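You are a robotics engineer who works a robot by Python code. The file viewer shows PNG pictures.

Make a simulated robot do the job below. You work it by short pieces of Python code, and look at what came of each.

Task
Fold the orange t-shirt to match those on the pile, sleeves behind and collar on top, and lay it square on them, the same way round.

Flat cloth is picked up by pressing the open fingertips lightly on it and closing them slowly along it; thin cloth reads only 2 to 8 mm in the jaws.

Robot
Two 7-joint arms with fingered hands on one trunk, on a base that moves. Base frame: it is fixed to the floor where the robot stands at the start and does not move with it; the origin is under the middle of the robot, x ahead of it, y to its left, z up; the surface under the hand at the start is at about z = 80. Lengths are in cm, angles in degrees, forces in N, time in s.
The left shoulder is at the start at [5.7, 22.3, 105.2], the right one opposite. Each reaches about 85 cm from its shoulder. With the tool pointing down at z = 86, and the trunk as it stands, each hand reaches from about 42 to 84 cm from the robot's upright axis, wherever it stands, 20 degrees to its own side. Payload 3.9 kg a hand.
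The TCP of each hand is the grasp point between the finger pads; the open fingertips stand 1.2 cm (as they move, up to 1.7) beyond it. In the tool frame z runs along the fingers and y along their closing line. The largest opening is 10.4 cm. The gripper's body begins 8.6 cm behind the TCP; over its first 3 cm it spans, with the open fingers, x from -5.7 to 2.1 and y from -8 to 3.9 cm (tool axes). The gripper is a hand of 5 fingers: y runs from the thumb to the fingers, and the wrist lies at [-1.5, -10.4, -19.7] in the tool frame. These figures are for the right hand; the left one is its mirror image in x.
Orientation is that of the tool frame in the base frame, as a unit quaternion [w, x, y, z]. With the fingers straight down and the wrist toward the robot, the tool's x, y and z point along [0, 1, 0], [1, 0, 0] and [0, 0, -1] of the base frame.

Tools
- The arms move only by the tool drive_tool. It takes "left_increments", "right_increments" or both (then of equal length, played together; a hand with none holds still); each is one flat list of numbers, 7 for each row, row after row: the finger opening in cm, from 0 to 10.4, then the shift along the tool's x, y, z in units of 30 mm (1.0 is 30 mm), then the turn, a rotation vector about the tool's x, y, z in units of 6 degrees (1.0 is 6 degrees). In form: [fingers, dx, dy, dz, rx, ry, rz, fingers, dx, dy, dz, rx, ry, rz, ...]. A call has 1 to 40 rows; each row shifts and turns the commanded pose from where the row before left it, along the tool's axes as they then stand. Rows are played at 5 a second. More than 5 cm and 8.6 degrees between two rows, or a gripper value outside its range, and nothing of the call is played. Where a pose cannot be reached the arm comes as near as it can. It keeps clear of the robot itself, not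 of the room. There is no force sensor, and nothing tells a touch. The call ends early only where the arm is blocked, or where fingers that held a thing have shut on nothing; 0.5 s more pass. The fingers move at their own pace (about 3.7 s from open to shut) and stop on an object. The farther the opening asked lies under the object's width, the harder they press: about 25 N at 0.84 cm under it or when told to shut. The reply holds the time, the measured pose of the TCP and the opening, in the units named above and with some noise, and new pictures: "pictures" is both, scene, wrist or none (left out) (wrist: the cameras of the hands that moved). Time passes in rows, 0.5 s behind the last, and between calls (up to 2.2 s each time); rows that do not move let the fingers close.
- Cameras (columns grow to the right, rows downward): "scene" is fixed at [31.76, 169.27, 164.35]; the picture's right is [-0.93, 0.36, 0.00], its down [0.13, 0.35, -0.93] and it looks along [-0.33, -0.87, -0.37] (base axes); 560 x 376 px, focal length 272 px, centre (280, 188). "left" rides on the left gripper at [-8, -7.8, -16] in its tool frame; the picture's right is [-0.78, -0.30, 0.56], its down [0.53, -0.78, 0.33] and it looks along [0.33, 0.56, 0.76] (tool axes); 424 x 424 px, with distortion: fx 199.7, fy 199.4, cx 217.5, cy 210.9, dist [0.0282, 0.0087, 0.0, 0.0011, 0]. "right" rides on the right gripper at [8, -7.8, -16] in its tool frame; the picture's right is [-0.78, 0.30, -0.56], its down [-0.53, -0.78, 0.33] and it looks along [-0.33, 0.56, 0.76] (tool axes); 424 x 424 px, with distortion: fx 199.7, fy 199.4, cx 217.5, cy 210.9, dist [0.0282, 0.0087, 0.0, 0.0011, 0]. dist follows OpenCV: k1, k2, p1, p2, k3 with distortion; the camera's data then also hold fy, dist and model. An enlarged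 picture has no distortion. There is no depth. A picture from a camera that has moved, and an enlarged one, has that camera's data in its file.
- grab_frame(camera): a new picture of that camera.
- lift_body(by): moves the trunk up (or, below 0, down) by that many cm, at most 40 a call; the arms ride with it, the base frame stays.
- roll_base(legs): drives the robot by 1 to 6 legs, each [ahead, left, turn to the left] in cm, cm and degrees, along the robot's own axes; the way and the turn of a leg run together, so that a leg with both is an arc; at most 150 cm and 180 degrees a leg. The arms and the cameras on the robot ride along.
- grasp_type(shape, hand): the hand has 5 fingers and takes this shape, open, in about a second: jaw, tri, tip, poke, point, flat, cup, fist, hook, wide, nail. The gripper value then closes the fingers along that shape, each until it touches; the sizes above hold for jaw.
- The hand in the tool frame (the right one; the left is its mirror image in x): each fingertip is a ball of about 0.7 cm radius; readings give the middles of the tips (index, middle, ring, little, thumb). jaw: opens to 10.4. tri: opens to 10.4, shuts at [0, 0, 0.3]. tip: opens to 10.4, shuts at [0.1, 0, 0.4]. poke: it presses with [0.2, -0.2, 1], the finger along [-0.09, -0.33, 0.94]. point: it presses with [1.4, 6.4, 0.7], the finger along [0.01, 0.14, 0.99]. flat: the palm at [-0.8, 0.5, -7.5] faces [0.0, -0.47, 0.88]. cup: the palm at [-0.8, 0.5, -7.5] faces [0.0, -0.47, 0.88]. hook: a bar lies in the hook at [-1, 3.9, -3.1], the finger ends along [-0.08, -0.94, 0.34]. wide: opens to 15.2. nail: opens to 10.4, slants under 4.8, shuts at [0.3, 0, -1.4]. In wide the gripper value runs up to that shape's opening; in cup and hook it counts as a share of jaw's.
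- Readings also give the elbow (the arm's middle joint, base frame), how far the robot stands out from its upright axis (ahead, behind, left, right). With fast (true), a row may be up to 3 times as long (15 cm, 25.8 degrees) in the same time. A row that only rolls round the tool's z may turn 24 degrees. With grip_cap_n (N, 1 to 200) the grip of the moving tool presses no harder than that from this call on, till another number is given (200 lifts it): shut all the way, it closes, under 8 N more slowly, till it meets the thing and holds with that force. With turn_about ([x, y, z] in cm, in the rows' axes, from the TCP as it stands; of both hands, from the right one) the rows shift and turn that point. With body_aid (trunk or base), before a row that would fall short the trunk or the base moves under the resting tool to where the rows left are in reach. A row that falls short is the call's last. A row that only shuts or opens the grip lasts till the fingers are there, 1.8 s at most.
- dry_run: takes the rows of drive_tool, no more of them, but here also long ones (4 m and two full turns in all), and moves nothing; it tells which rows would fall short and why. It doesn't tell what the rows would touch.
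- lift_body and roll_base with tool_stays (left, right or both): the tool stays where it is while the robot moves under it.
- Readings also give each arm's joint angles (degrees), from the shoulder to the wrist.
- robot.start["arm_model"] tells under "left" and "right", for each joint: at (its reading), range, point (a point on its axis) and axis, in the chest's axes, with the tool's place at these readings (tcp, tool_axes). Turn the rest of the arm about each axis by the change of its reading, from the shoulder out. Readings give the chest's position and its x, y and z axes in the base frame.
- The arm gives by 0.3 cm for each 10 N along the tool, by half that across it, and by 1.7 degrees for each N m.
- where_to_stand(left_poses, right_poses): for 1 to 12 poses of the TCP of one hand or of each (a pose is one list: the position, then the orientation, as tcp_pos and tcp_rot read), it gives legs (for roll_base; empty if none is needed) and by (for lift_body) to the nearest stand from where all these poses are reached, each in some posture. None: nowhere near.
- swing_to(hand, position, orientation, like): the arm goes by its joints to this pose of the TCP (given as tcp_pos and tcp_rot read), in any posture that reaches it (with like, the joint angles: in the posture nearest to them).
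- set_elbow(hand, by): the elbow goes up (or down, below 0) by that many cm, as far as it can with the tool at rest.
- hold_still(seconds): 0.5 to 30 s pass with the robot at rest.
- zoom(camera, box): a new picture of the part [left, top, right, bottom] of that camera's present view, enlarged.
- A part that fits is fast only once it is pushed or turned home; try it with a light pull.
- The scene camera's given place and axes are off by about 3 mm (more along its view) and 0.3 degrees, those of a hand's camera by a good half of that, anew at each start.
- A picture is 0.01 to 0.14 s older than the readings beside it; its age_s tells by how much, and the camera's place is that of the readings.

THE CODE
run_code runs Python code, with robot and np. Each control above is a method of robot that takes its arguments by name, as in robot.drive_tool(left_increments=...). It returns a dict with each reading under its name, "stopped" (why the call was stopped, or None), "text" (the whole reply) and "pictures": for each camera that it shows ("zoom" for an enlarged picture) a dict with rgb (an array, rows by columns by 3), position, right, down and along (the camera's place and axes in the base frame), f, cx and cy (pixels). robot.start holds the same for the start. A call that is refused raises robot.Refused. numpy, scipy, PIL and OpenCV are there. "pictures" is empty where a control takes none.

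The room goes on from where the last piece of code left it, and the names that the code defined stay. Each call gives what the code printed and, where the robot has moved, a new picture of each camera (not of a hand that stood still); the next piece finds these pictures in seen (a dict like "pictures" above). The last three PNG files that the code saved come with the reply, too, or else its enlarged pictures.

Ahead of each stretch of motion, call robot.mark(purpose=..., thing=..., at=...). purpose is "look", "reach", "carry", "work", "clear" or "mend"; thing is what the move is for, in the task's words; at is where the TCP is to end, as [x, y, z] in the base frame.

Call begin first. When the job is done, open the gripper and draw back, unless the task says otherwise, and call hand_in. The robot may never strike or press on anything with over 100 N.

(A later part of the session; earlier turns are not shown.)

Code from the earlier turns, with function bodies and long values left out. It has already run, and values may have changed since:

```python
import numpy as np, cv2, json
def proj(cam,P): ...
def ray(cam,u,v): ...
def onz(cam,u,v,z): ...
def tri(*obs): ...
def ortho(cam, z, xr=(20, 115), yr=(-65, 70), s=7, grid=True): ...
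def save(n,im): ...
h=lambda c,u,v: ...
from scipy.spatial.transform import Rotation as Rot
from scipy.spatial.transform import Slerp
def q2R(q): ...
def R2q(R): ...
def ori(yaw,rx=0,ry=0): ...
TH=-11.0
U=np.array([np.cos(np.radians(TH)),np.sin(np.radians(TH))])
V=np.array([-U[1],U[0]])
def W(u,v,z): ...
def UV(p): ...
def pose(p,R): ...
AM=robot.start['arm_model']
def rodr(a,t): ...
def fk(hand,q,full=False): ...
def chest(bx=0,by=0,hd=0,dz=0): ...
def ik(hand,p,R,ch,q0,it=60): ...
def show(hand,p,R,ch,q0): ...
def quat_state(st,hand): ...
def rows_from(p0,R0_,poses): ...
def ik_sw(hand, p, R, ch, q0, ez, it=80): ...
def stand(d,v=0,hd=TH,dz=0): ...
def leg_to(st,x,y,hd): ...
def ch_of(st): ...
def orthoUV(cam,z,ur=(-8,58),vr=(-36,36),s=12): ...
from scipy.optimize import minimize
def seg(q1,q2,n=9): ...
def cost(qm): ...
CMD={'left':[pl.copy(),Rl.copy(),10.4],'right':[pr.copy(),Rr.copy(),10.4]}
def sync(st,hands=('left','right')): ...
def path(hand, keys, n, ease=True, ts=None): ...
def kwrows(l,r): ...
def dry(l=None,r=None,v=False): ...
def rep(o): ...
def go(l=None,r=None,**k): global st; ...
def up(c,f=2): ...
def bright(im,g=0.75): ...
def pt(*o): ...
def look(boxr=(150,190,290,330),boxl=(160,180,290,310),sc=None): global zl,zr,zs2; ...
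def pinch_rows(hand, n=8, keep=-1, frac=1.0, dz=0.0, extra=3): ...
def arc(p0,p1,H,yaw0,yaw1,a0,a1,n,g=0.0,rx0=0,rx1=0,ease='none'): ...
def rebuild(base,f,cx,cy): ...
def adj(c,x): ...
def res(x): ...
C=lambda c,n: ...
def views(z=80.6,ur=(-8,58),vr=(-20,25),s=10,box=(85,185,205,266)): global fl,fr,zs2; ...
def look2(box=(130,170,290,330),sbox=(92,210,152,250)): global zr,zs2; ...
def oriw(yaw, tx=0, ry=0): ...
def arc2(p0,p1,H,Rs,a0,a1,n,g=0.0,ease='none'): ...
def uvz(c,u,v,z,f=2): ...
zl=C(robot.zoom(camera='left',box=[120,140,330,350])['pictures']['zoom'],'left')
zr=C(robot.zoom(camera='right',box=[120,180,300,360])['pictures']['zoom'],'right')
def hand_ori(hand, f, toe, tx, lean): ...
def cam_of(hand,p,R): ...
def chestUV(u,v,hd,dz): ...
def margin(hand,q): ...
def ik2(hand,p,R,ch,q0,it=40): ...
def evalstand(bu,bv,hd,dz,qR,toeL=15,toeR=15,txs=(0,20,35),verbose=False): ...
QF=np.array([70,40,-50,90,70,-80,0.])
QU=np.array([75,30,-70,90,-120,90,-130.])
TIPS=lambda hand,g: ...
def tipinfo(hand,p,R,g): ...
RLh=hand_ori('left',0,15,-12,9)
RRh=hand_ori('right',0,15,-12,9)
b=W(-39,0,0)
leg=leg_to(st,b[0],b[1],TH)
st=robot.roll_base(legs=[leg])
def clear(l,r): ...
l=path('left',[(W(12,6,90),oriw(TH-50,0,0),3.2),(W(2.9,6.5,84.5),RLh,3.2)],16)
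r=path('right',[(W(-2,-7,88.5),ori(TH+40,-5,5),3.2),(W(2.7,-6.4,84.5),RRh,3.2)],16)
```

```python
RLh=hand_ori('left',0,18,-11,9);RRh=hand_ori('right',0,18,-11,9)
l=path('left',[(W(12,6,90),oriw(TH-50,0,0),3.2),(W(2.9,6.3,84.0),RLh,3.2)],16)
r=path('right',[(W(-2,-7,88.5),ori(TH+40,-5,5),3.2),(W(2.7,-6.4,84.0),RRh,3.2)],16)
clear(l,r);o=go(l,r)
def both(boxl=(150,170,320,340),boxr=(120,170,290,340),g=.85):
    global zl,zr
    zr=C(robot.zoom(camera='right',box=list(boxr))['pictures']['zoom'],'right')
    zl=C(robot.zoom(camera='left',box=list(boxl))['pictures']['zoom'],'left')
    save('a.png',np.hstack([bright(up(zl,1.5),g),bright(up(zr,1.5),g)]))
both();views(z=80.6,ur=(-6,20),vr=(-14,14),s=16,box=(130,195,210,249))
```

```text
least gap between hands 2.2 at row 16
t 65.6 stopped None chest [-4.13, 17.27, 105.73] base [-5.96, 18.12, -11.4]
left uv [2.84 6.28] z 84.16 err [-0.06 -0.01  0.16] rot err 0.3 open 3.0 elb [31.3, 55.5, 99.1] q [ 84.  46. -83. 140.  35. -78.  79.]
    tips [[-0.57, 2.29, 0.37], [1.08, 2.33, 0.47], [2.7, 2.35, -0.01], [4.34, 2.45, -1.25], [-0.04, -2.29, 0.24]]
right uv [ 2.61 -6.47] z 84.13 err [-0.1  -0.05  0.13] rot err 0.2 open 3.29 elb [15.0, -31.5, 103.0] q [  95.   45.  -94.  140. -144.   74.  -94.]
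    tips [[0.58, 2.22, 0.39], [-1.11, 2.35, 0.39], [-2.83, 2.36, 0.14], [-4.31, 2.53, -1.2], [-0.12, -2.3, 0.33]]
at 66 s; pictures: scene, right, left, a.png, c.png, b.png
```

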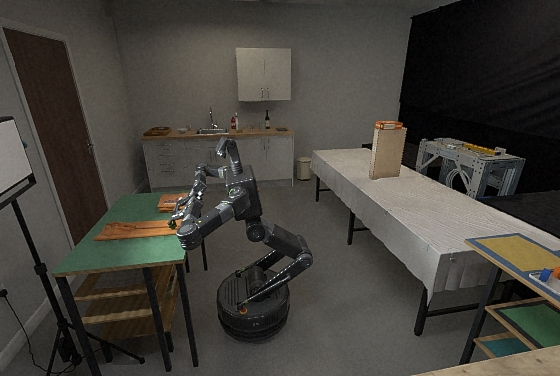

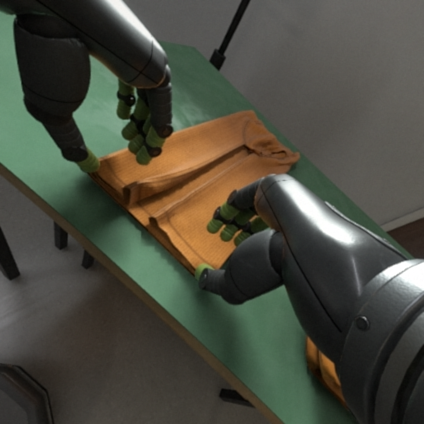

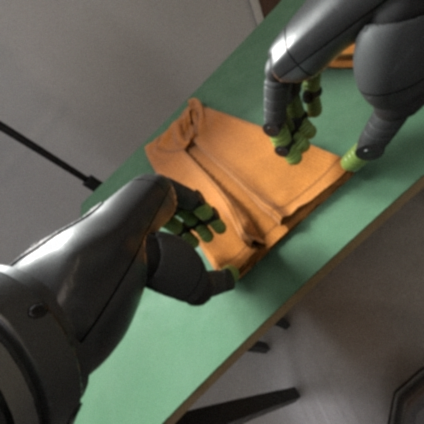

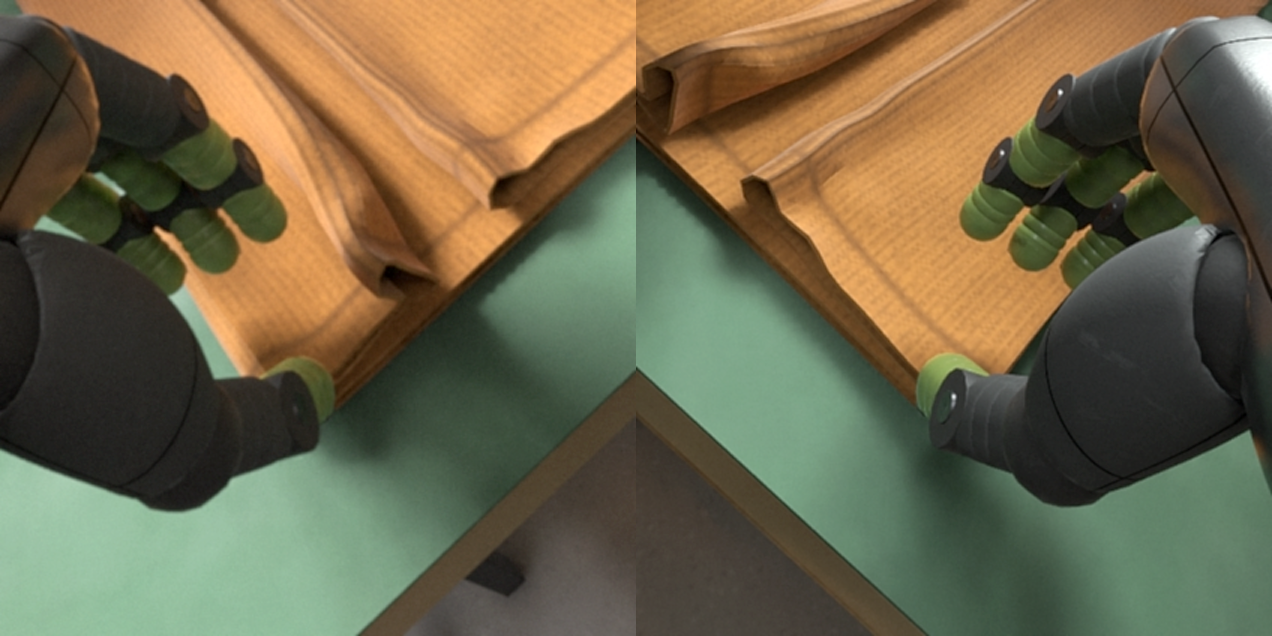

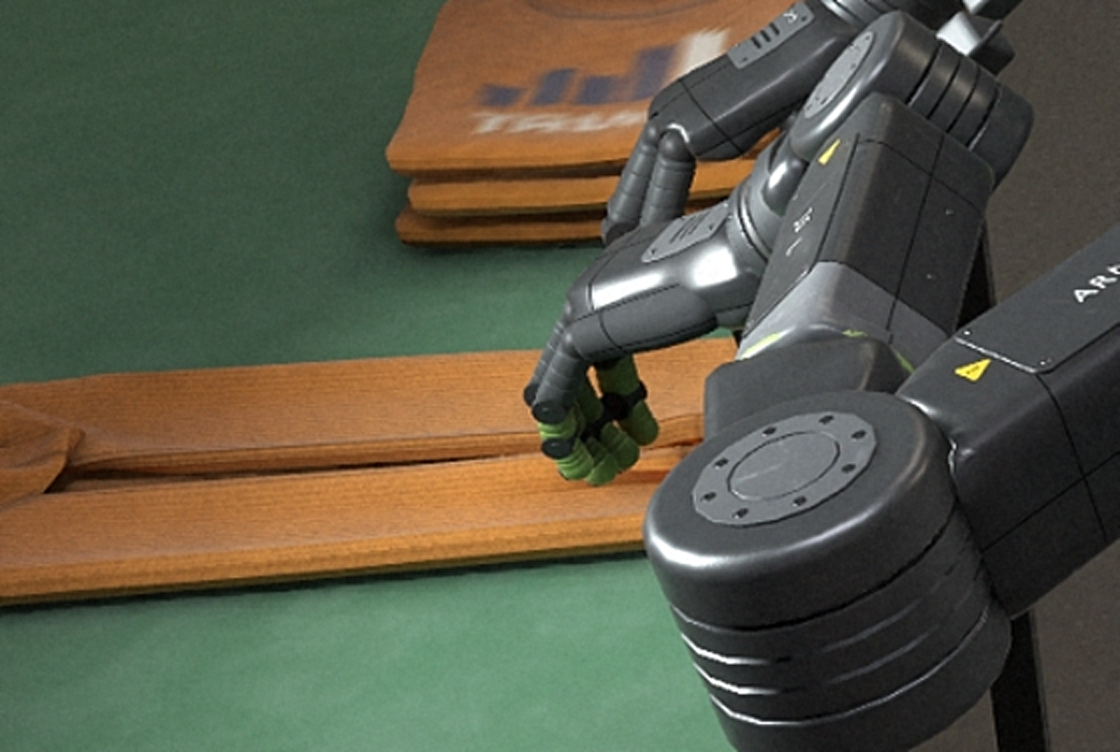

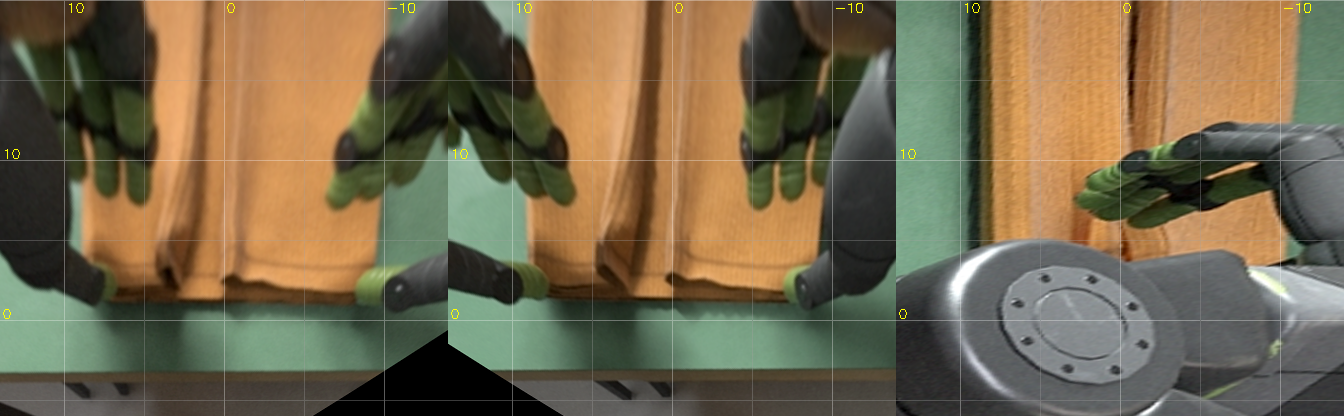

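```python
l=path('left',[(W(2.9,6.4,81.12),RLh,3.2)],5);r=path('right',[(W(2.8,-6.35,81.12),RRh,3.2)],5)
o=go(l,r,grip_cap_n=18)
robot.mark(purpose='work',thing='fold the orange t-shirt in half, hem to collar',at=[float(a) for a in W(49,5,84)])
def pinch2(hand,R1,adv,n=7,dz=0,extra=3):
    p,R,g=CMD[hand];d=R[:,1].copy();d[2]=0;d/=np.linalg.norm(d)
    sl=Slerp([0,1],Rot.from_matrix(np.array([R,R1])))
    out=[(p+d*adv*i/n+np.array([0,0,dz*i/n]),sl(i/n).as_matrix(),g*(1-i/n)) for i in range(1,n+1)]
    return out+[out[-1]]*extra
l=pinch2('left',hand_ori('left',0,18,-15,9),1.2);r=pinch2('right',hand_ori('right',0,18,-15,9),1.2)
o=go(l,r)
both()
```

```text
t 67.1 stopped None chest [-4.27, 17.3, 105.7] base [-5.96, 18.12, -11.4]
left uv [2.8  6.32] z 81.64 err [-0.12 -0.06  0.52] rot err 0.3 open 3.07 elb [30.9, 55.7, 97.9] q [ 82.  46. -87. 139.  30. -76.  80.]
    tips [[-0.57, 2.29, 0.37], [1.08, 2.33, 0.47], [2.7, 2.35, -0.01], [4.34, 2.45, -1.25], [0.04, -2.33, 0.3]]
right uv [ 2.6  -6.43] z 81.55 err [-0.21 -0.04  0.43] rot err 0.2 open 3.22 elb [14.9, -31.4, 101.3] q [  91.   45.  -96.  138. -150.   72.  -94.]
    tips [[0.58, 2.22, 0.39], [-1.11, 2.35, 0.39], [-2.83, 2.36, 0.14], [-4.31, 2.53, -1.2], [-0.12, -2.3, 0.33]]
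t 69.7 stopped None chest [-4.15, 17.28, 105.68] base [-5.96, 18.12, -11.4]
left uv [3.97 5.98] z 81.33 err [-0.07 -0.03  0.21] rot err 0.3 open 0.7 elb [30.9, 55.3, 97.0] q [ 80.  45. -88. 138.  23. -76.  80.]
    tips [[-0.56, 1.15, 0.36], [1.15, 0.83, 0.28], [2.74, 0.68, 0.11], [4.26, 0.86, -1.18], [-0.14, -0.18, -0.01]]
right uv [ 3.88 -6.  ] z 81.32 err [-0.07 -0.02  0.2 ] rot err 0.4 open 0.89 elb [15.4, -30.9, 100.6] q [  90.   44.  -97.  138. -156.   73.  -93.]
    tips [[0.58, 0.97, 0.32], [-1.03, 1.02, 0.31], [-2.79, 0.68, 0.06], [-4.27, 0.97, -1.17], [0.15, -0.4, 0.06]]
at 70 s; pictures: scene, right, left, a.png
```

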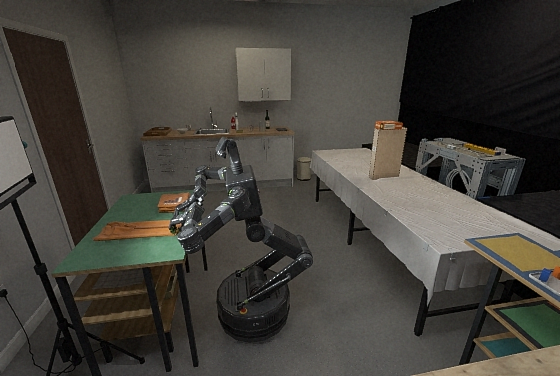

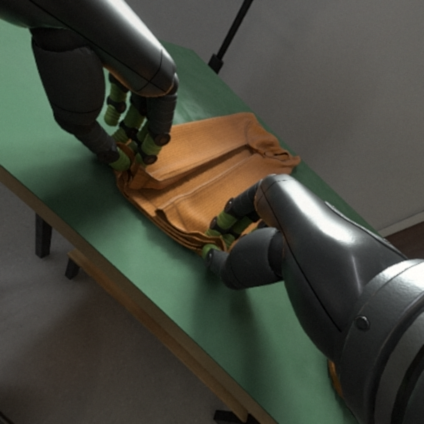

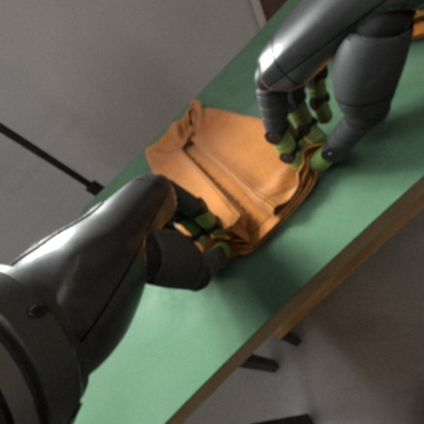

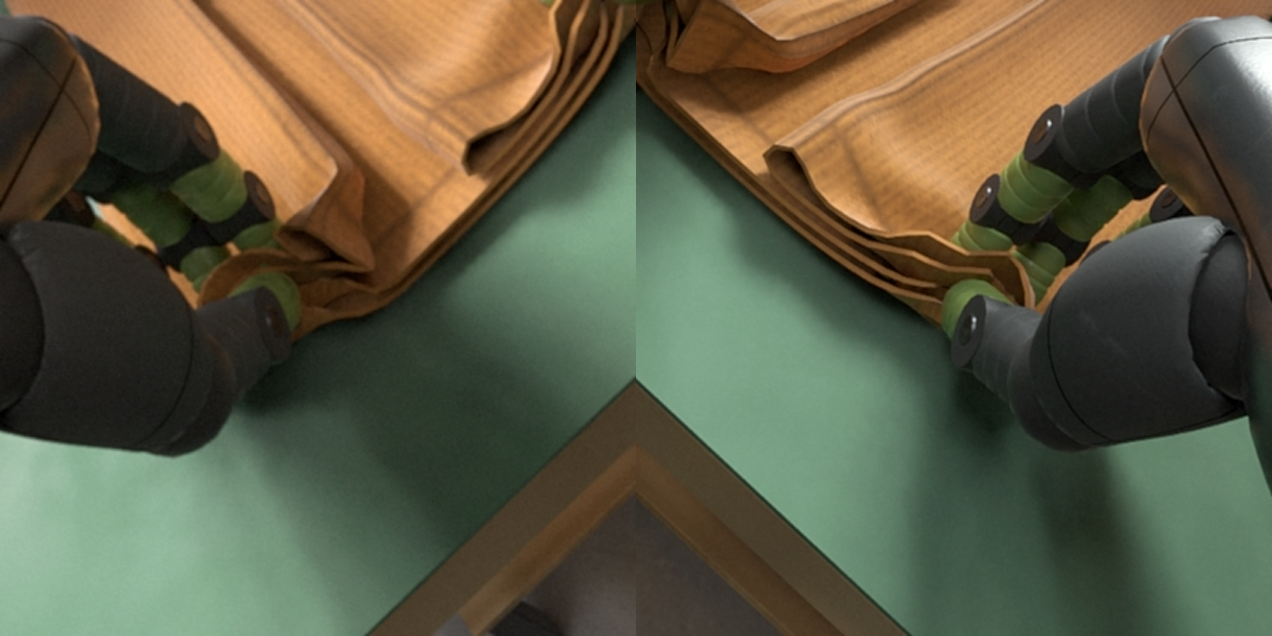

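```python
pL0=CMD['left'][0].copy();pR0=CMD['right'][0].copy()
pL1=W(49.3,5.0,84);pR1=W(48.9,-7.8,84)
RsL=[(0,CMD['left'][1]),(90,hand_ori('left',0,15,-5,12)),(180,hand_ori('left',0,15,12,14))]
RsR=[(0,CMD['right'][1]),(90,hand_ori('right',0,13,-5,12)),(180,hand_ori('right',0,6,12,16))]
l=arc2(pL0,pL1,19.5,RsL,0,28,7,ease='in');r=arc2(pR0,pR1,19.5,RsR,0,28,7,ease='in')
clear(arc2(pL0,pL1,19.5,RsL,0,180,20),arc2(pR0,pR1,19.5,RsR,0,180,20))
o=go(l,r)
both()
zs2=robot.zoom(camera='scene',box=[85,185,205,266])['pictures']['zoom'];save('c.png',up(zs2))
```

```text
least gap between hands 1.6 at row 1
t 71.5 stopped None chest [-4.09, 17.28, 105.75] base [-5.96, 18.12, -11.4]
left uv [6.62 5.87] z 90.62 err [-0.08 -0.08  0.18] rot err 0.2 open 0.48 elb [32.4, 54.6, 102.8] q [ 93.  44. -77. 133.  48. -78.  75.]
    tips [[-0.59, 1.3, 0.48], [1.13, 0.77, 0.26], [2.73, 0.49, 0.07], [4.32, 0.71, -1.2], [-0.04, -0.1, 0.01]]
right uv [ 6.5  -6.09] z 90.57 err [-0.07  0.    0.13] rot err 0.2 open 0.67 elb [15.5, -31.1, 106.7] q [ 103.   44.  -88.  133. -131.   73. -100.]
    tips [[0.51, 1.0, 0.43], [-0.97, 0.98, 0.3], [-2.9, 0.55, -0.05], [-4.26, 0.64, -1.14], [0.13, -0.34, 0.11]]
at 72 s; pictures: scene, right, left, a.png, c.png
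```

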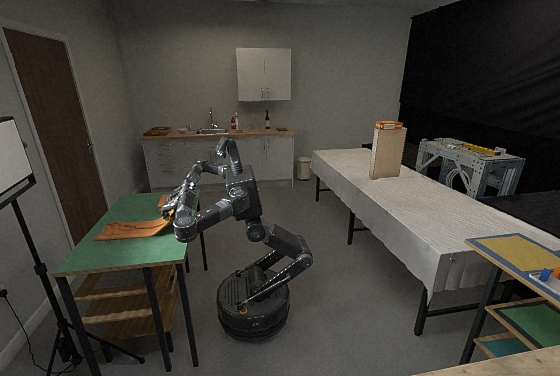

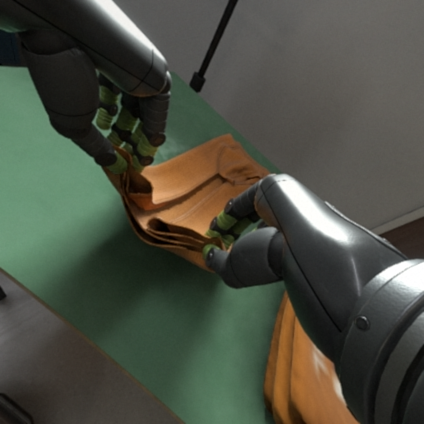

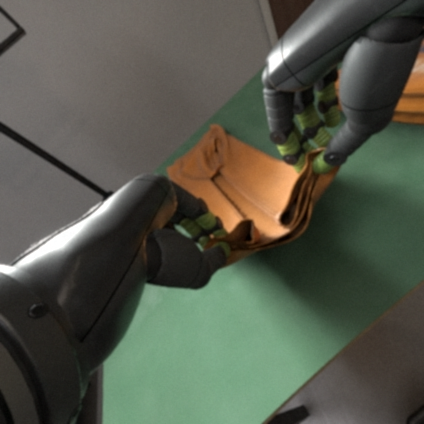

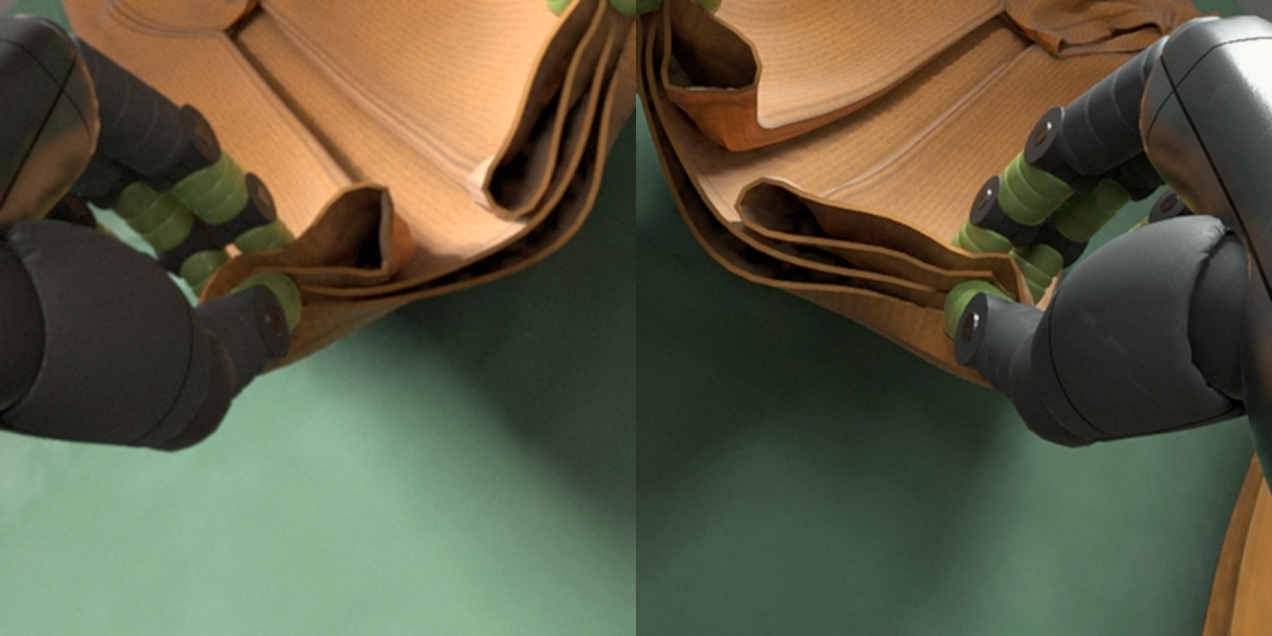

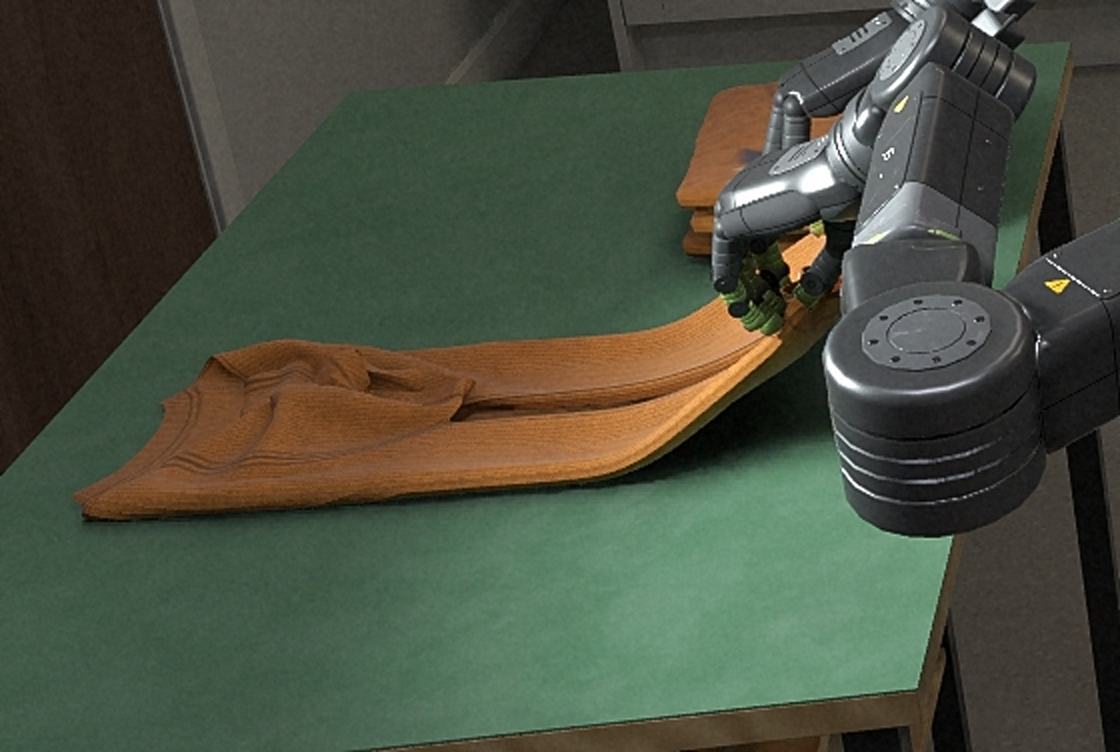

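```python
l=path('left',[(W(11.5,6.5,97),hand_ori('left',0,16,-9,10),0),(W(18,6.6,100.8),hand_ori('left',0,15,-5,11),0)],8)
r=path('right',[(W(11.4,-7.0,97),hand_ori('right',0,15,-9,10),0),(W(17.8,-7.4,100.8),hand_ori('right',0,12,-5,11),0)],8)
clear(l,r);o=go(l,r)
x0,y0,h0=st['robot x, y, heading'];bu=UV([x0,y0]);b=W(-22,bu[1]-0.7,0);leg=leg_to(st,b[0],b[1],h0);print(bu,leg)
st=robot.roll_base(legs=[leg]);sync(st)
for hd in('left','right'):CMD[hd][0][2]-=0.13
rep(st)
zs2=robot.zoom(camera='scene',box=[85,170,205,251])['pictures']['zoom'];save('c.png',up(zs2))
```

```text
least gap between hands 1.9 at row 1
t 73.8 stopped None chest [-3.98, 17.25, 105.65] base [-5.96, 18.12, -11.4]
left uv [17.93  6.52] z 101.02 err [-0.09 -0.06  0.22] rot err 0.4 open 0.48 elb [34.5, 50.1, 108.1] q [105.  35. -70. 100.  71. -78.  53.]
    tips [[-0.59, 1.3, 0.48], [1.13, 0.77, 0.26], [2.73, 0.49, 0.07], [4.32, 0.71, -1.2], [-0.04, -0.1, 0.01]]
right uv [17.74 -7.4 ] z 101.02 err [-0.06  0.01  0.22] rot err 0.4 open 0.67 elb [17.8, -28.3, 111.7] q [ 113.   37.  -82.  101. -105.   72. -122.]
    tips [[0.51, 1.0, 0.43], [-0.97, 0.98, 0.3], [-2.9, 0.55, -0.05], [-4.26, 0.64, -1.14], [0.13, -0.34, 0.11]]
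[-39.09   0.32] [17.093193734032006, -0.5806821160327953, 0.0]
t 76.1 stopped None chest [12.89, 13.38, 105.65] base [10.98, 14.04, -11.1]
left uv [35.27  5.99] z 100.98 err [0.   0.   0.13] rot err 0.0 open 0.48 elb [51.4, 46.2, 108.1] q [104.  35. -70. 100.  71. -78.  53.]
    tips [[-0.59, 1.3, 0.48], [1.13, 0.77, 0.26], [2.73, 0.49, 0.07], [4.32, 0.71, -1.2], [-0.04, -0.1, 0.01]]
right uv [35.03 -7.92] z 101.00 err [0.   0.   0.13] rot err 0.0 open 0.67 elb [34.8, -32.1, 111.7] q [ 113.   37.  -82.  101. -105.   72. -122.]
    tips [[0.51, 1.0, 0.43], [-0.97, 0.98, 0.3], [-2.9, 0.55, -0.05], [-4.26, 0.64, -1.14], [0.13, -0.34, 0.11]]
at 76 s; pictures: scene, right, left, c.png
```

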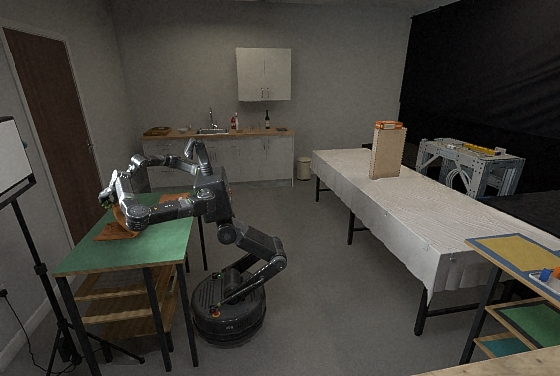

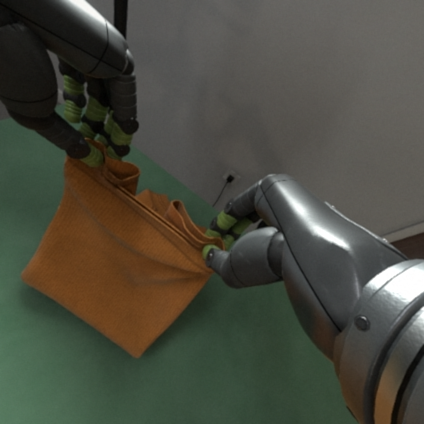

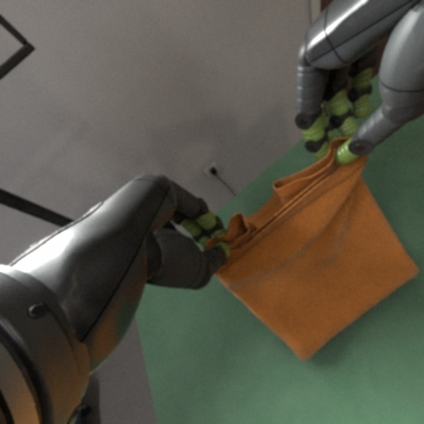

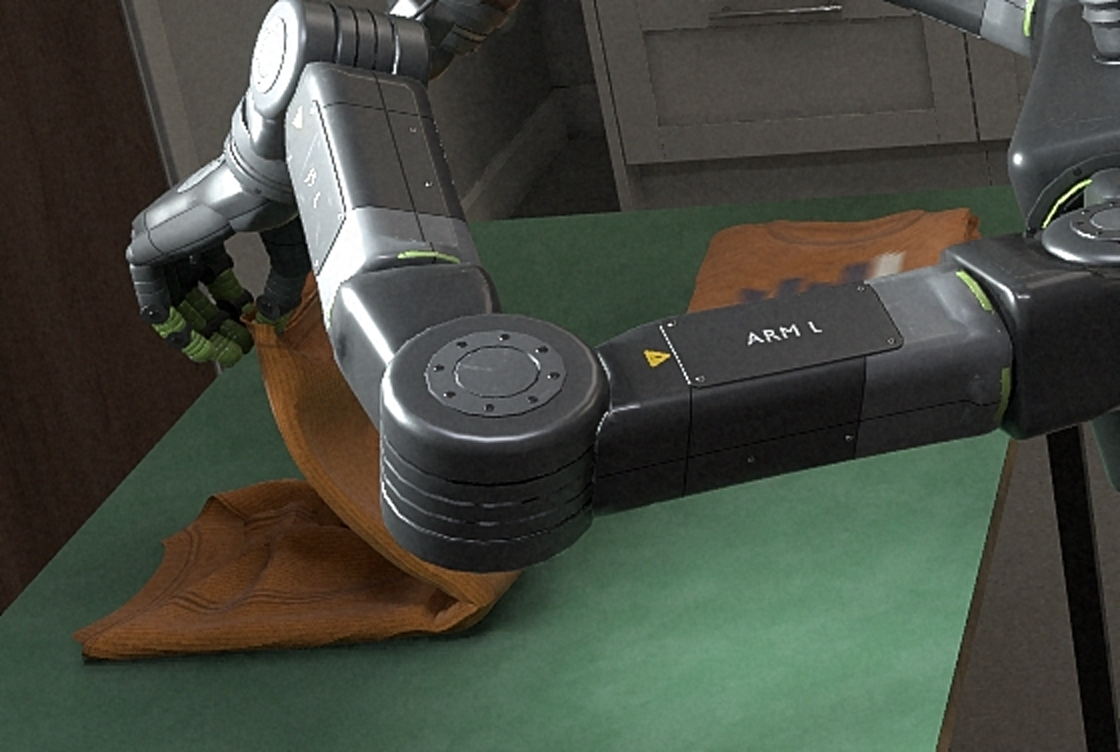

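```python
RLe=hand_ori('left',0,14,14,14);RRe=hand_ori('right',0,6,14,16)
l=path('left',[(W(43.5,5.7,95),hand_ori('left',0,15,5,13),0),(W(48.3,5.5,85.5),RLe,0)],11)
r=path('right',[(W(43.2,-8.3,95),hand_ori('right',0,9,5,14),0),(W(47.8,-8.5,85.5),RRe,0)],11)
clear(l,r);o=dry(l+[(W(49.8,5.5,84),RLe,2)],r+[(W(49.3,-8.5,84),RRe,2)])
if 'every row' in o['text']:
    o=go(l,r);views(z=81.5,ur=(15,58),vr=(-16,14),s=14,box=(85,195,165,249))
```

```text
least gap between hands 3.2 at row 1
left_increments max step 2.3 cm 2.6 deg
right_increments max step 2.3 cm 2.7 deg
every row is in reach
t 80.5 stopped None chest [13.05, 13.33, 105.64] base [10.97, 14.04, -11.1]
left uv [48.35  5.47] z 85.59 err [ 0.04 -0.04  0.09] rot err 0.1 open 0.48 elb [53.5, 32.7, 102.6] q [ 94.  11. -70.  40.  80. -71.  19.]
    tips [[-0.59, 1.3, 0.48], [1.13, 0.77, 0.26], [2.73, 0.49, 0.07], [4.28, 0.57, -1.1], [-0.02, -0.27, 0.01]]
right uv [47.89 -8.46] z 85.60 err [0.1  0.02 0.1 ] rot err 0.2 open 0.63 elb [42.1, -22.8, 104.3] q [  98.   17.  -82.   49.  -93.   66. -147.]
    tips [[0.51, 1.0, 0.43], [-0.97, 0.98, 0.3], [-2.9, 0.55, -0.05], [-4.26, 0.64, -1.14], [0.02, -0.43, 0.14]]
at 81 s; pictures: scene, right, left, c.png, b.png
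```

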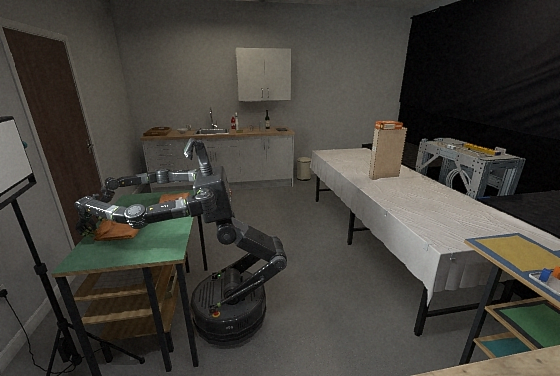

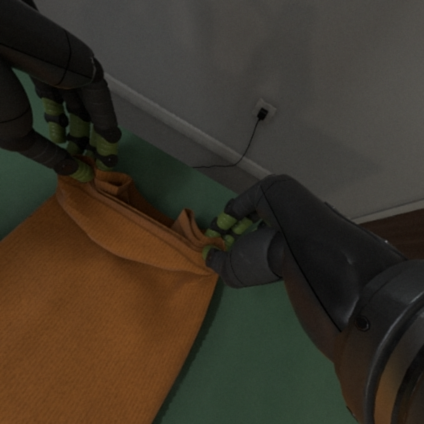

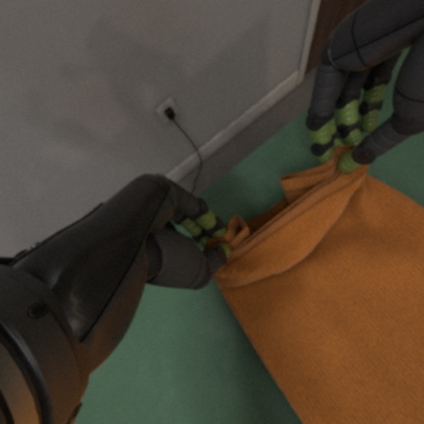

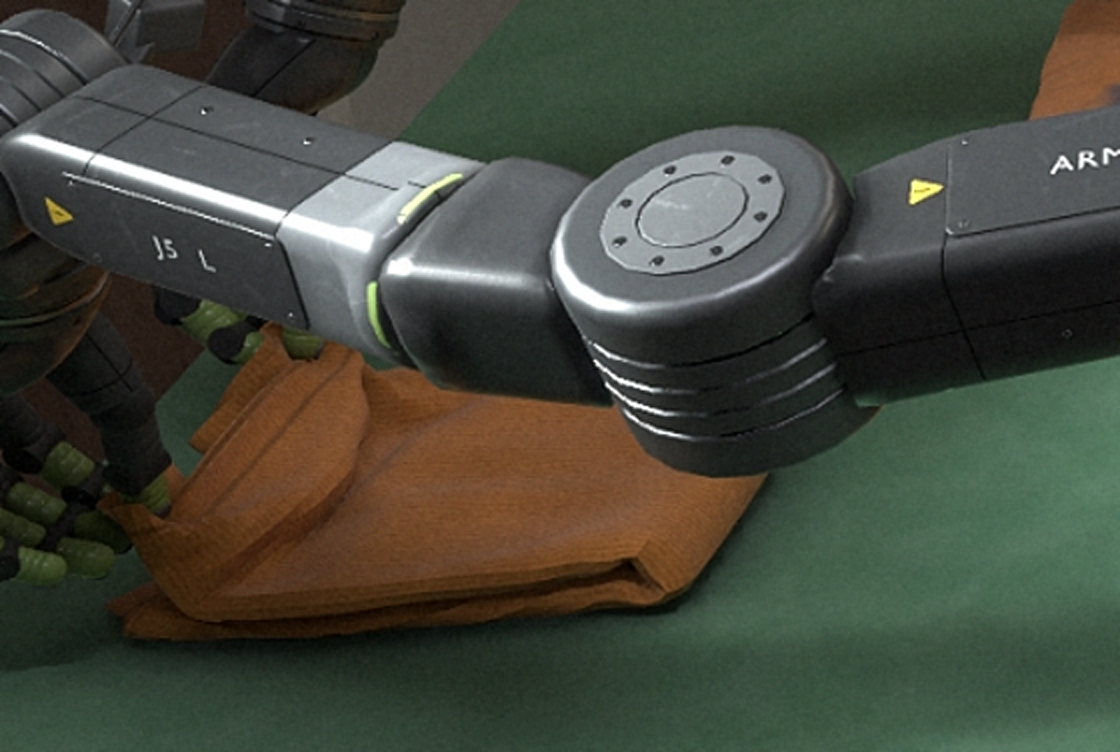

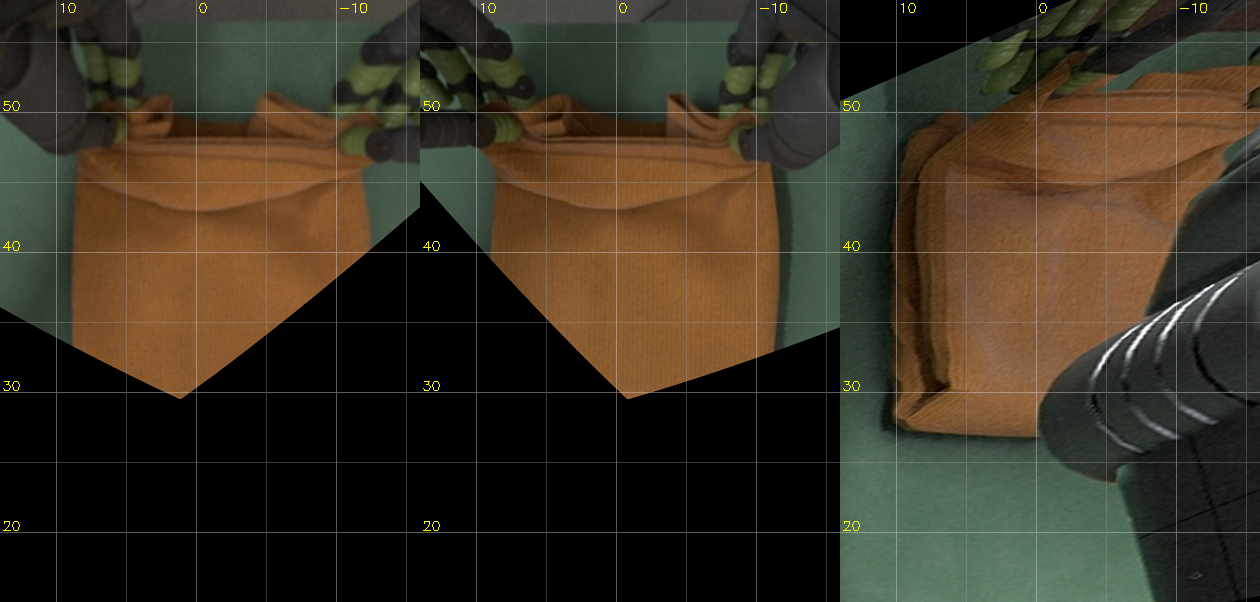

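```python
RLe=hand_ori('left',0,12,22,12);RRe=hand_ori('right',0,6,22,14)
pa=W(49.2,5.5,83.0);pb=W(48.9,-8.5,83.3)
def rel(hand,p,R,Rup):
    return path(hand,[(p,R,0),(p+np.r_[U*0.4,0.1],R,2.4),(p+np.r_[U*1.5,0.6],R,2.8),(p+np.r_[U*1.2,6],Rup,3.2)],15,ease=False,ts=[.3,.55,.72,1])
l=rel('left',pa,RLe,hand_ori('left',0,14,8,12));r=rel('right',pb,RRe,hand_ori('right',0,8,8,14))
clear(l,r);o=dry(l,r)
if 'every row' in o['text']:
    robot.mark(purpose='clear',thing='hem of the orange t-shirt',at=[float(a) for a in l[-1][0]])
    o=go(l,r);views(z=81.5,ur=(15,58),vr=(-16,14),s=14,box=(85,195,165,249))
```

```text
least gap between hands 3.1 at row 9
left_increments max step 1.9 cm 3.4 deg
right_increments max step 1.9 cm 3.4 deg
left hand would fall short: row 4, 8, 9, 10 (row 4: the arm is stretched; short by 0.4 cm and 2.0 degrees; another posture of the arm reaches the last pose; with body_aid the robot looks for a place from which the rows are in reach)
right hand would fall short: row 8, 10 (row 8: the arm is stretched; short by 0.3 cm and 0.0 degrees; another posture of the arm reaches the last pose; with body_aid the robot looks for a place from which the rows are in reach)
at 81 s; pictures: scene
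```

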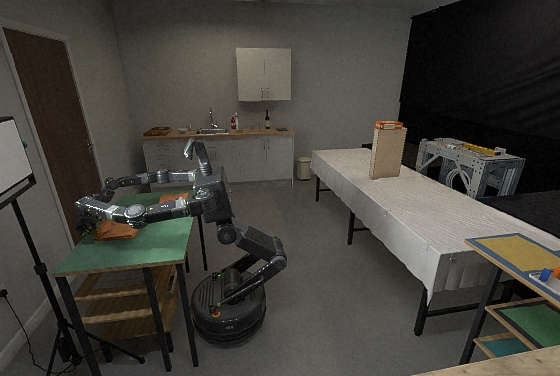

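```python
RLe=hand_ori('left',0,11,14,14);RRe=hand_ori('right',0,6,15,15)
l=rel('left',pa,RLe,hand_ori('left',0,14,4,12));r=rel('right',pb,RRe,hand_ori('right',0,8,4,14))
clear(l,r);o=dry(l,r)
if 'every row' in o['text']:
    robot.mark(purpose='clear',thing='hem of the orange t-shirt',at=[float(a) for a in l[-1][0]])
    o=go(l,r);views(z=81.5,ur=(15,58),vr=(-16,14),s=14,box=(85,195,165,249))
```

```text
least gap between hands 3.7 at row 15
left_increments max step 1.9 cm 2.6 deg
right_increments max step 1.9 cm 2.7 deg
every row is in reach
t 84.8 stopped None chest [13.04, 13.34, 105.62] base [10.97, 14.04, -11.1]
left uv [50.43  5.48] z 89.07 err [ 0.03 -0.02  0.07] rot err 0.2 open 3.18 elb [53.6, 34.4, 104.1] q [ 97.  14. -73.  48.  77. -65.  23.]
    tips [[-0.65, 2.34, 0.49], [1.16, 2.3, 0.38], [2.78, 2.32, 0.06], [4.29, 2.44, -1.2], [0.03, -2.41, 0.26]]
right uv [50.16 -8.48] z 89.40 err [0.06 0.   0.1 ] rot err 0.2 open 3.37 elb [41.7, -23.6, 105.9] q [ 101.   18.  -83.   53.  -98.   61. -147.]
    tips [[0.49, 2.26, 0.37], [-1.11, 2.21, 0.37], [-2.8, 2.3, 0.01], [-4.3, 2.52, -1.26], [0.02, -2.42, 0.19]]
at 85 s; pictures: scene, right, left, c.png, b.png
```

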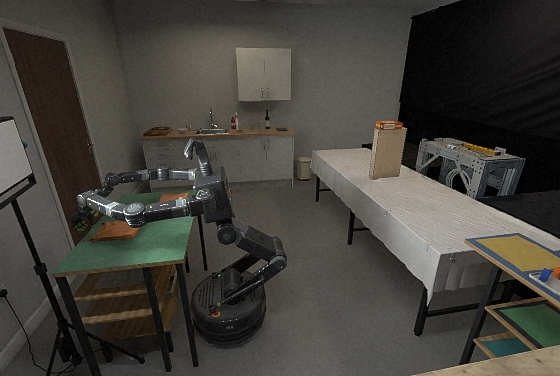

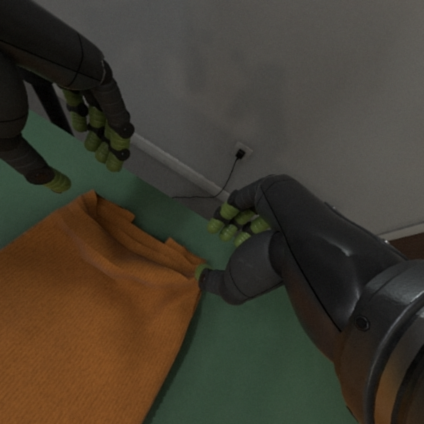

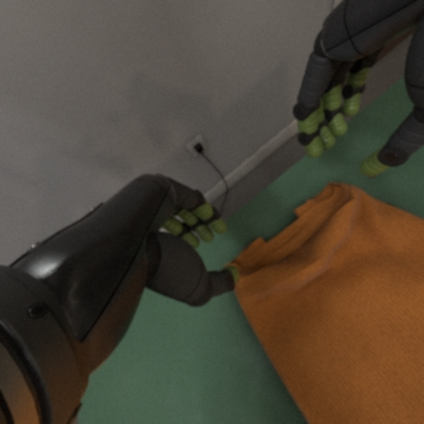

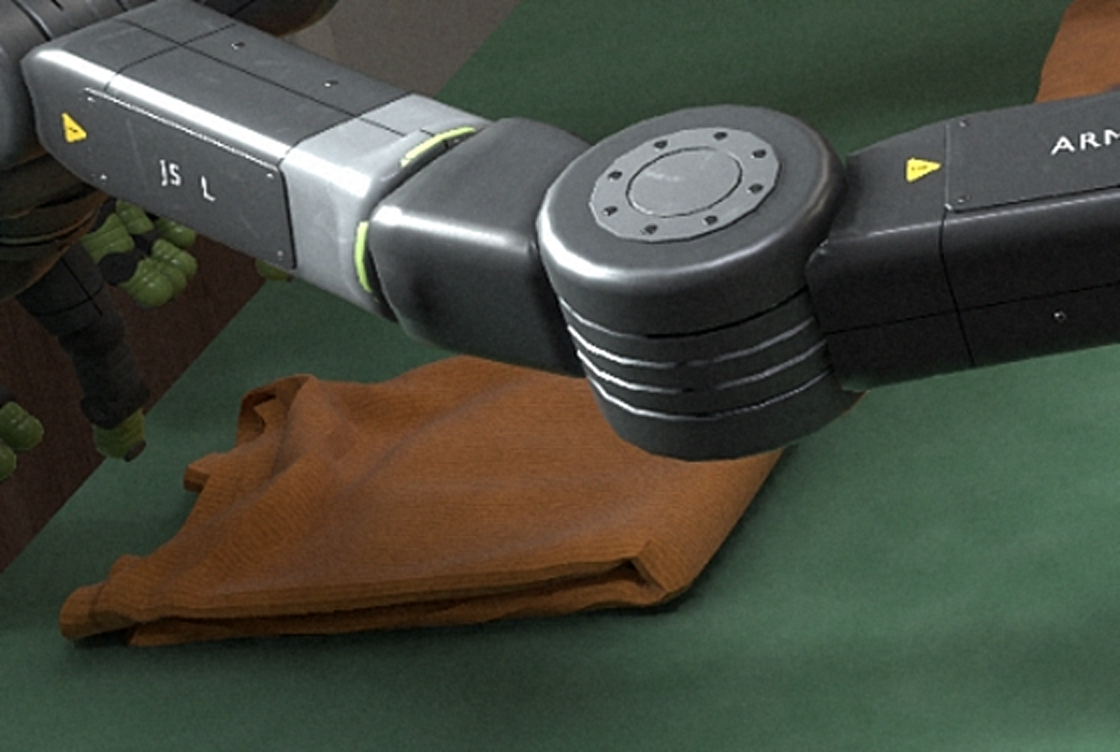

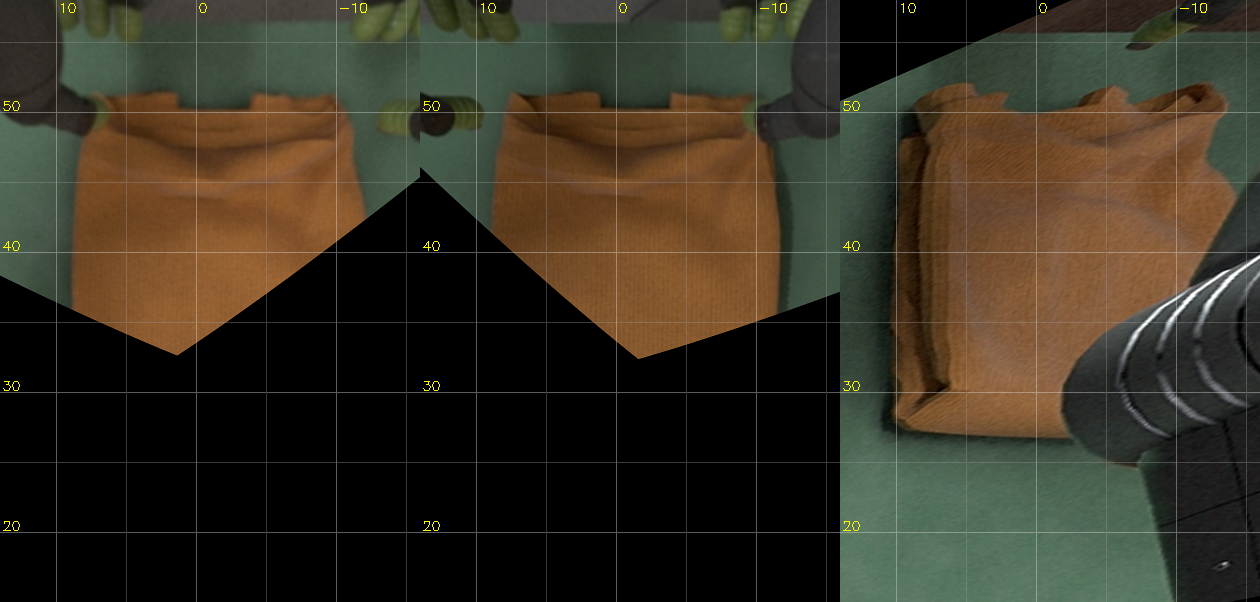

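```python
ch=ch_of(st);qa=np.array(st['right_joint angles'])
def segw(q1,q2,n=11):
    out=[]
    for t in np.linspace(0,1,n):
        P,RR,pts,_=fk('right',q1+(q2-q1)*t,True);out.append((ch[1]@P+ch[0],ch[1]@RR,ch[1]@pts[3]+ch[0]))
    return out
for (u,v,z,toe,tx) in((25,-8.5,86,15,-28),(26,-11,90,25,-40)):
    pT=W(u,v,z);RT=hand_ori('right',0,toe,tx,9)
    qT,e,pts=ik_sw('right',pT,RT,ch,np.array([75,55,-60,115,75,-50,30.]),99);print(np.round(qT),e,pts[3])
    s_=segw(qa,qT);a0=s_[0][0];d=(pT-a0)/np.linalg.norm(pT-a0)
    for p,R,el in s_:
        w=p-a0;print('  ',np.round(UV(p)),round(p[2]),'off %.0f'%np.linalg.norm(w-d*np.clip(w@d,0,np.linalg.norm(pT-a0))),'cam',np.round(UV(cam_of('right',p,R))),'elb',round(el[2]))
q,e,pts=ik_sw('left',W(25,6,86),hand_ori('left',0,15,-28,9),ch,np.array([75,55,-60,115,75,-50,30.]),99);print(np.round(q),e,pts[3])
q,e,pts=ik_sw('left',W(28,6,82),hand_ori('left',0,15,-28,9),ch,np.array([75,55,-60,115,75,-50,30.]),99);print(np.round(q),e,pts[3])
```

```text
[ 85.  47. -90. 139.  13. -76.  83.] 0.002743100794724191 [ 30.49 -36.04  99.  ]
   [50. -9.] 90 off 0 cam [42. -6.] elb 106
   [48. -1.] 93 off 8 cam [42. -6.] elb 105
   [46.  4.] 97 off 15 cam [43. -9.] elb 104
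   [44.  6.] 102 off 20 cam [ 43. -12.] elb 103
   [43.  6.] 105 off 22 cam [ 42. -15.] elb 102
   [42.  4.] 106 off 21 cam [ 38. -15.] elb 102
   [41.  1.] 104 off 18 cam [ 31. -13.] elb 101
   [40. -2.] 100 off 14 cam [ 24. -10.] elb 100
   [36. -4.] 95 off 9 cam [16. -7.] elb 100
   [31. -6.] 90 off 4 cam [11. -5.] elb 99
   [25. -8.] 86 off 0 cam [ 8. -5.] elb 99
[ 81.  57. -83. 142.   7. -64.  70.] 0.004983995820838678 [ 25.72 -38.7   99.  ]
   [50. -9.] 90 off 0 cam [42. -6.] elb 106
   [48. -2.] 92 off 7 cam [42. -7.] elb 105
   [46.  3.] 97 off 13 cam [ 43. -10.] elb 104
   [44.  4.] 101 off 18 cam [ 43. -14.] elb 103
   [42.  3.] 105 off 20 cam [ 41. -17.] elb 102
   [42.  1.] 106 off 20 cam [ 38. -19.] elb 101
   [41. -2.] 106 off 18 cam [ 33. -18.] elb 100
   [39. -5.] 103 off 14 cam [ 25. -15.] elb 100
   [36. -7.] 99 off 9 cam [ 17. -12.] elb 99
   [32. -9.] 94 off 4 cam [ 11. -10.] elb 99
   [ 26. -11.] 90 off 0 cam [ 7. -9.] elb 99
[ 85.  46. -90. 139.  12. -77.  84.] 0.0024573150175190616 [48.46 51.45 99.  ]
[ 86.  45. -98. 131.   6. -70.  89.] 3.563380568285855e-13 [48.75 50.97 99.  ]
at 85 s; pictures: none, as the robot has not moved
```

```python
pT=W(24.5,-8.5,86);RT=hand_ori('right',0,15,-28,9)
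lo,hi=np.array(AM['right']['range']).T
def plen(s_):
    P=np.array([a[0] for a in s_]);E=np.array([a[2] for a in s_])
    rot=sum(np.linalg.norm(Rot.from_matrix(a[1].T@b[1]).as_rotvec()) for a,b in zip(s_,s_[1:]))
    return np.linalg.norm(np.diff(P,axis=0),axis=1).sum(),np.linalg.norm(np.diff(E,axis=0),axis=1).sum(),rot,P
for ez in(92,99,106,112):
    qT,e,pts=ik_sw('right',pT,RT,ch,np.array([75,55,-60,115,75,-50,30.]),ez)
    a,b,c,P=plen(segw(qa,qT));d=(pT-P[0])/np.linalg.norm(pT-P[0]);w=P-P[0]
    print(ez,np.round(qT),round(e,2),'len %.0f elb %.0f rot %.0f off %.0f'%(a,b,np.degrees(c),np.linalg.norm(w-np.outer(w@d,d),axis=1).max()))
qT,e,pts=ik_sw('right',pT,RT,ch,np.array([75,55,-60,115,75,-50,30.]),98)
def cost(qm):
    a,b,c,P=plen(segw(qa,qm,7)+segw(qm,qT,7)[1:]);vv=np.array([UV(p)[1] for p in P])
    return a+0.5*b+8*c+5*np.maximum(0,86-P[:,2]).sum()+1.0*np.maximum(0,vv+4).sum()
best=[]
for q0 in([100,30,-85,70,-90,5,-120],[100,35,-85,80,-40,0,-30],[95,40,-85,90,10,-10,60]):
    s_=minimize(cost,np.array(q0,float),bounds=list(zip(lo+5,hi-5)),method='L-BFGS-B',options=dict(maxiter=60,eps=0.05));best.append((s_.fun,s_.x));print(round(s_.fun),np.round(s_.x))
qm=min(best,key=lambda a:a[0])[1]
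for p,R,el in segw(qa,qm,6)+segw(qm,qT,6)[1:]:print(np.round(UV(p)),round(p[2]),'z axis',np.round(np.r_[R[:2,2]@U,R[:2,2]@V,R[2,2]],2),'cam',np.round(UV(cam_of('right',p,R))),round(cam_of('right',p,R)[2]),'elb',round(el[2]))
```

```text
92 [ 66.  45. -70. 140.  11. -79.  69.] 0.0 len 61 elb 23 rot 340 off 22
99 [ 85.  47. -90. 140.  12. -76.  84.] 0.0 len 58 elb 19 rot 341 off 22
106 [ 104.   45. -110.  140.   12.  -73.   98.] 0.0 len 57 elb 15 rot 341 off 23
112 [ 118.   40. -125.  140.   12.  -71.  111.] 0.0 len 57 elb 15 rot 342 off 23
91 [  94.   40. -102.   76.  -18.   43.  -65.]
93 [ 90.  48. -97.  93. -46.  16. -33.]
90 [  94.   41. -101.   77.  -17.   44.  -52.]
[50. -9.] 90 z axis [-0.1   0.24 -0.97] cam [42. -6.] 109 elb 106
[47. -6.] 89 z axis [-0.23  0.6  -0.77] cam [44. -9.] 109 elb 105
[44. -4.] 89 z axis [-0.24  0.86 -0.45] cam [ 47. -14.] 107 elb 104
[42. -4.] 89 z axis [-0.1   0.99 -0.12] cam [ 48. -19.] 102 elb 103
[41. -5.] 89 z axis [0.17 0.98 0.1 ] cam [ 47. -24.] 95 elb 103
[41. -7.] 88 z axis [0.48 0.86 0.15] cam [ 43. -28.] 87 elb 102
[42. -5.] 89 z axis [0.81 0.58 0.05] cam [ 35. -24.] 84 elb 101
[40. -4.] 88 z axis [ 0.93  0.3  -0.2 ] cam [ 25. -18.] 84 elb 100
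[36. -4.] 88 z axis [ 0.84  0.12 -0.52] cam [ 17. -12.] 87 elb 99
[31. -6.] 87 z axis [ 0.63  0.09 -0.77] cam [11. -7.] 92 elb 99
[25. -8.] 86 z axis [ 0.43  0.15 -0.89] cam [ 7. -5.] 97 elb 98
at 85 s; pictures: none, as the robot has not moved
```

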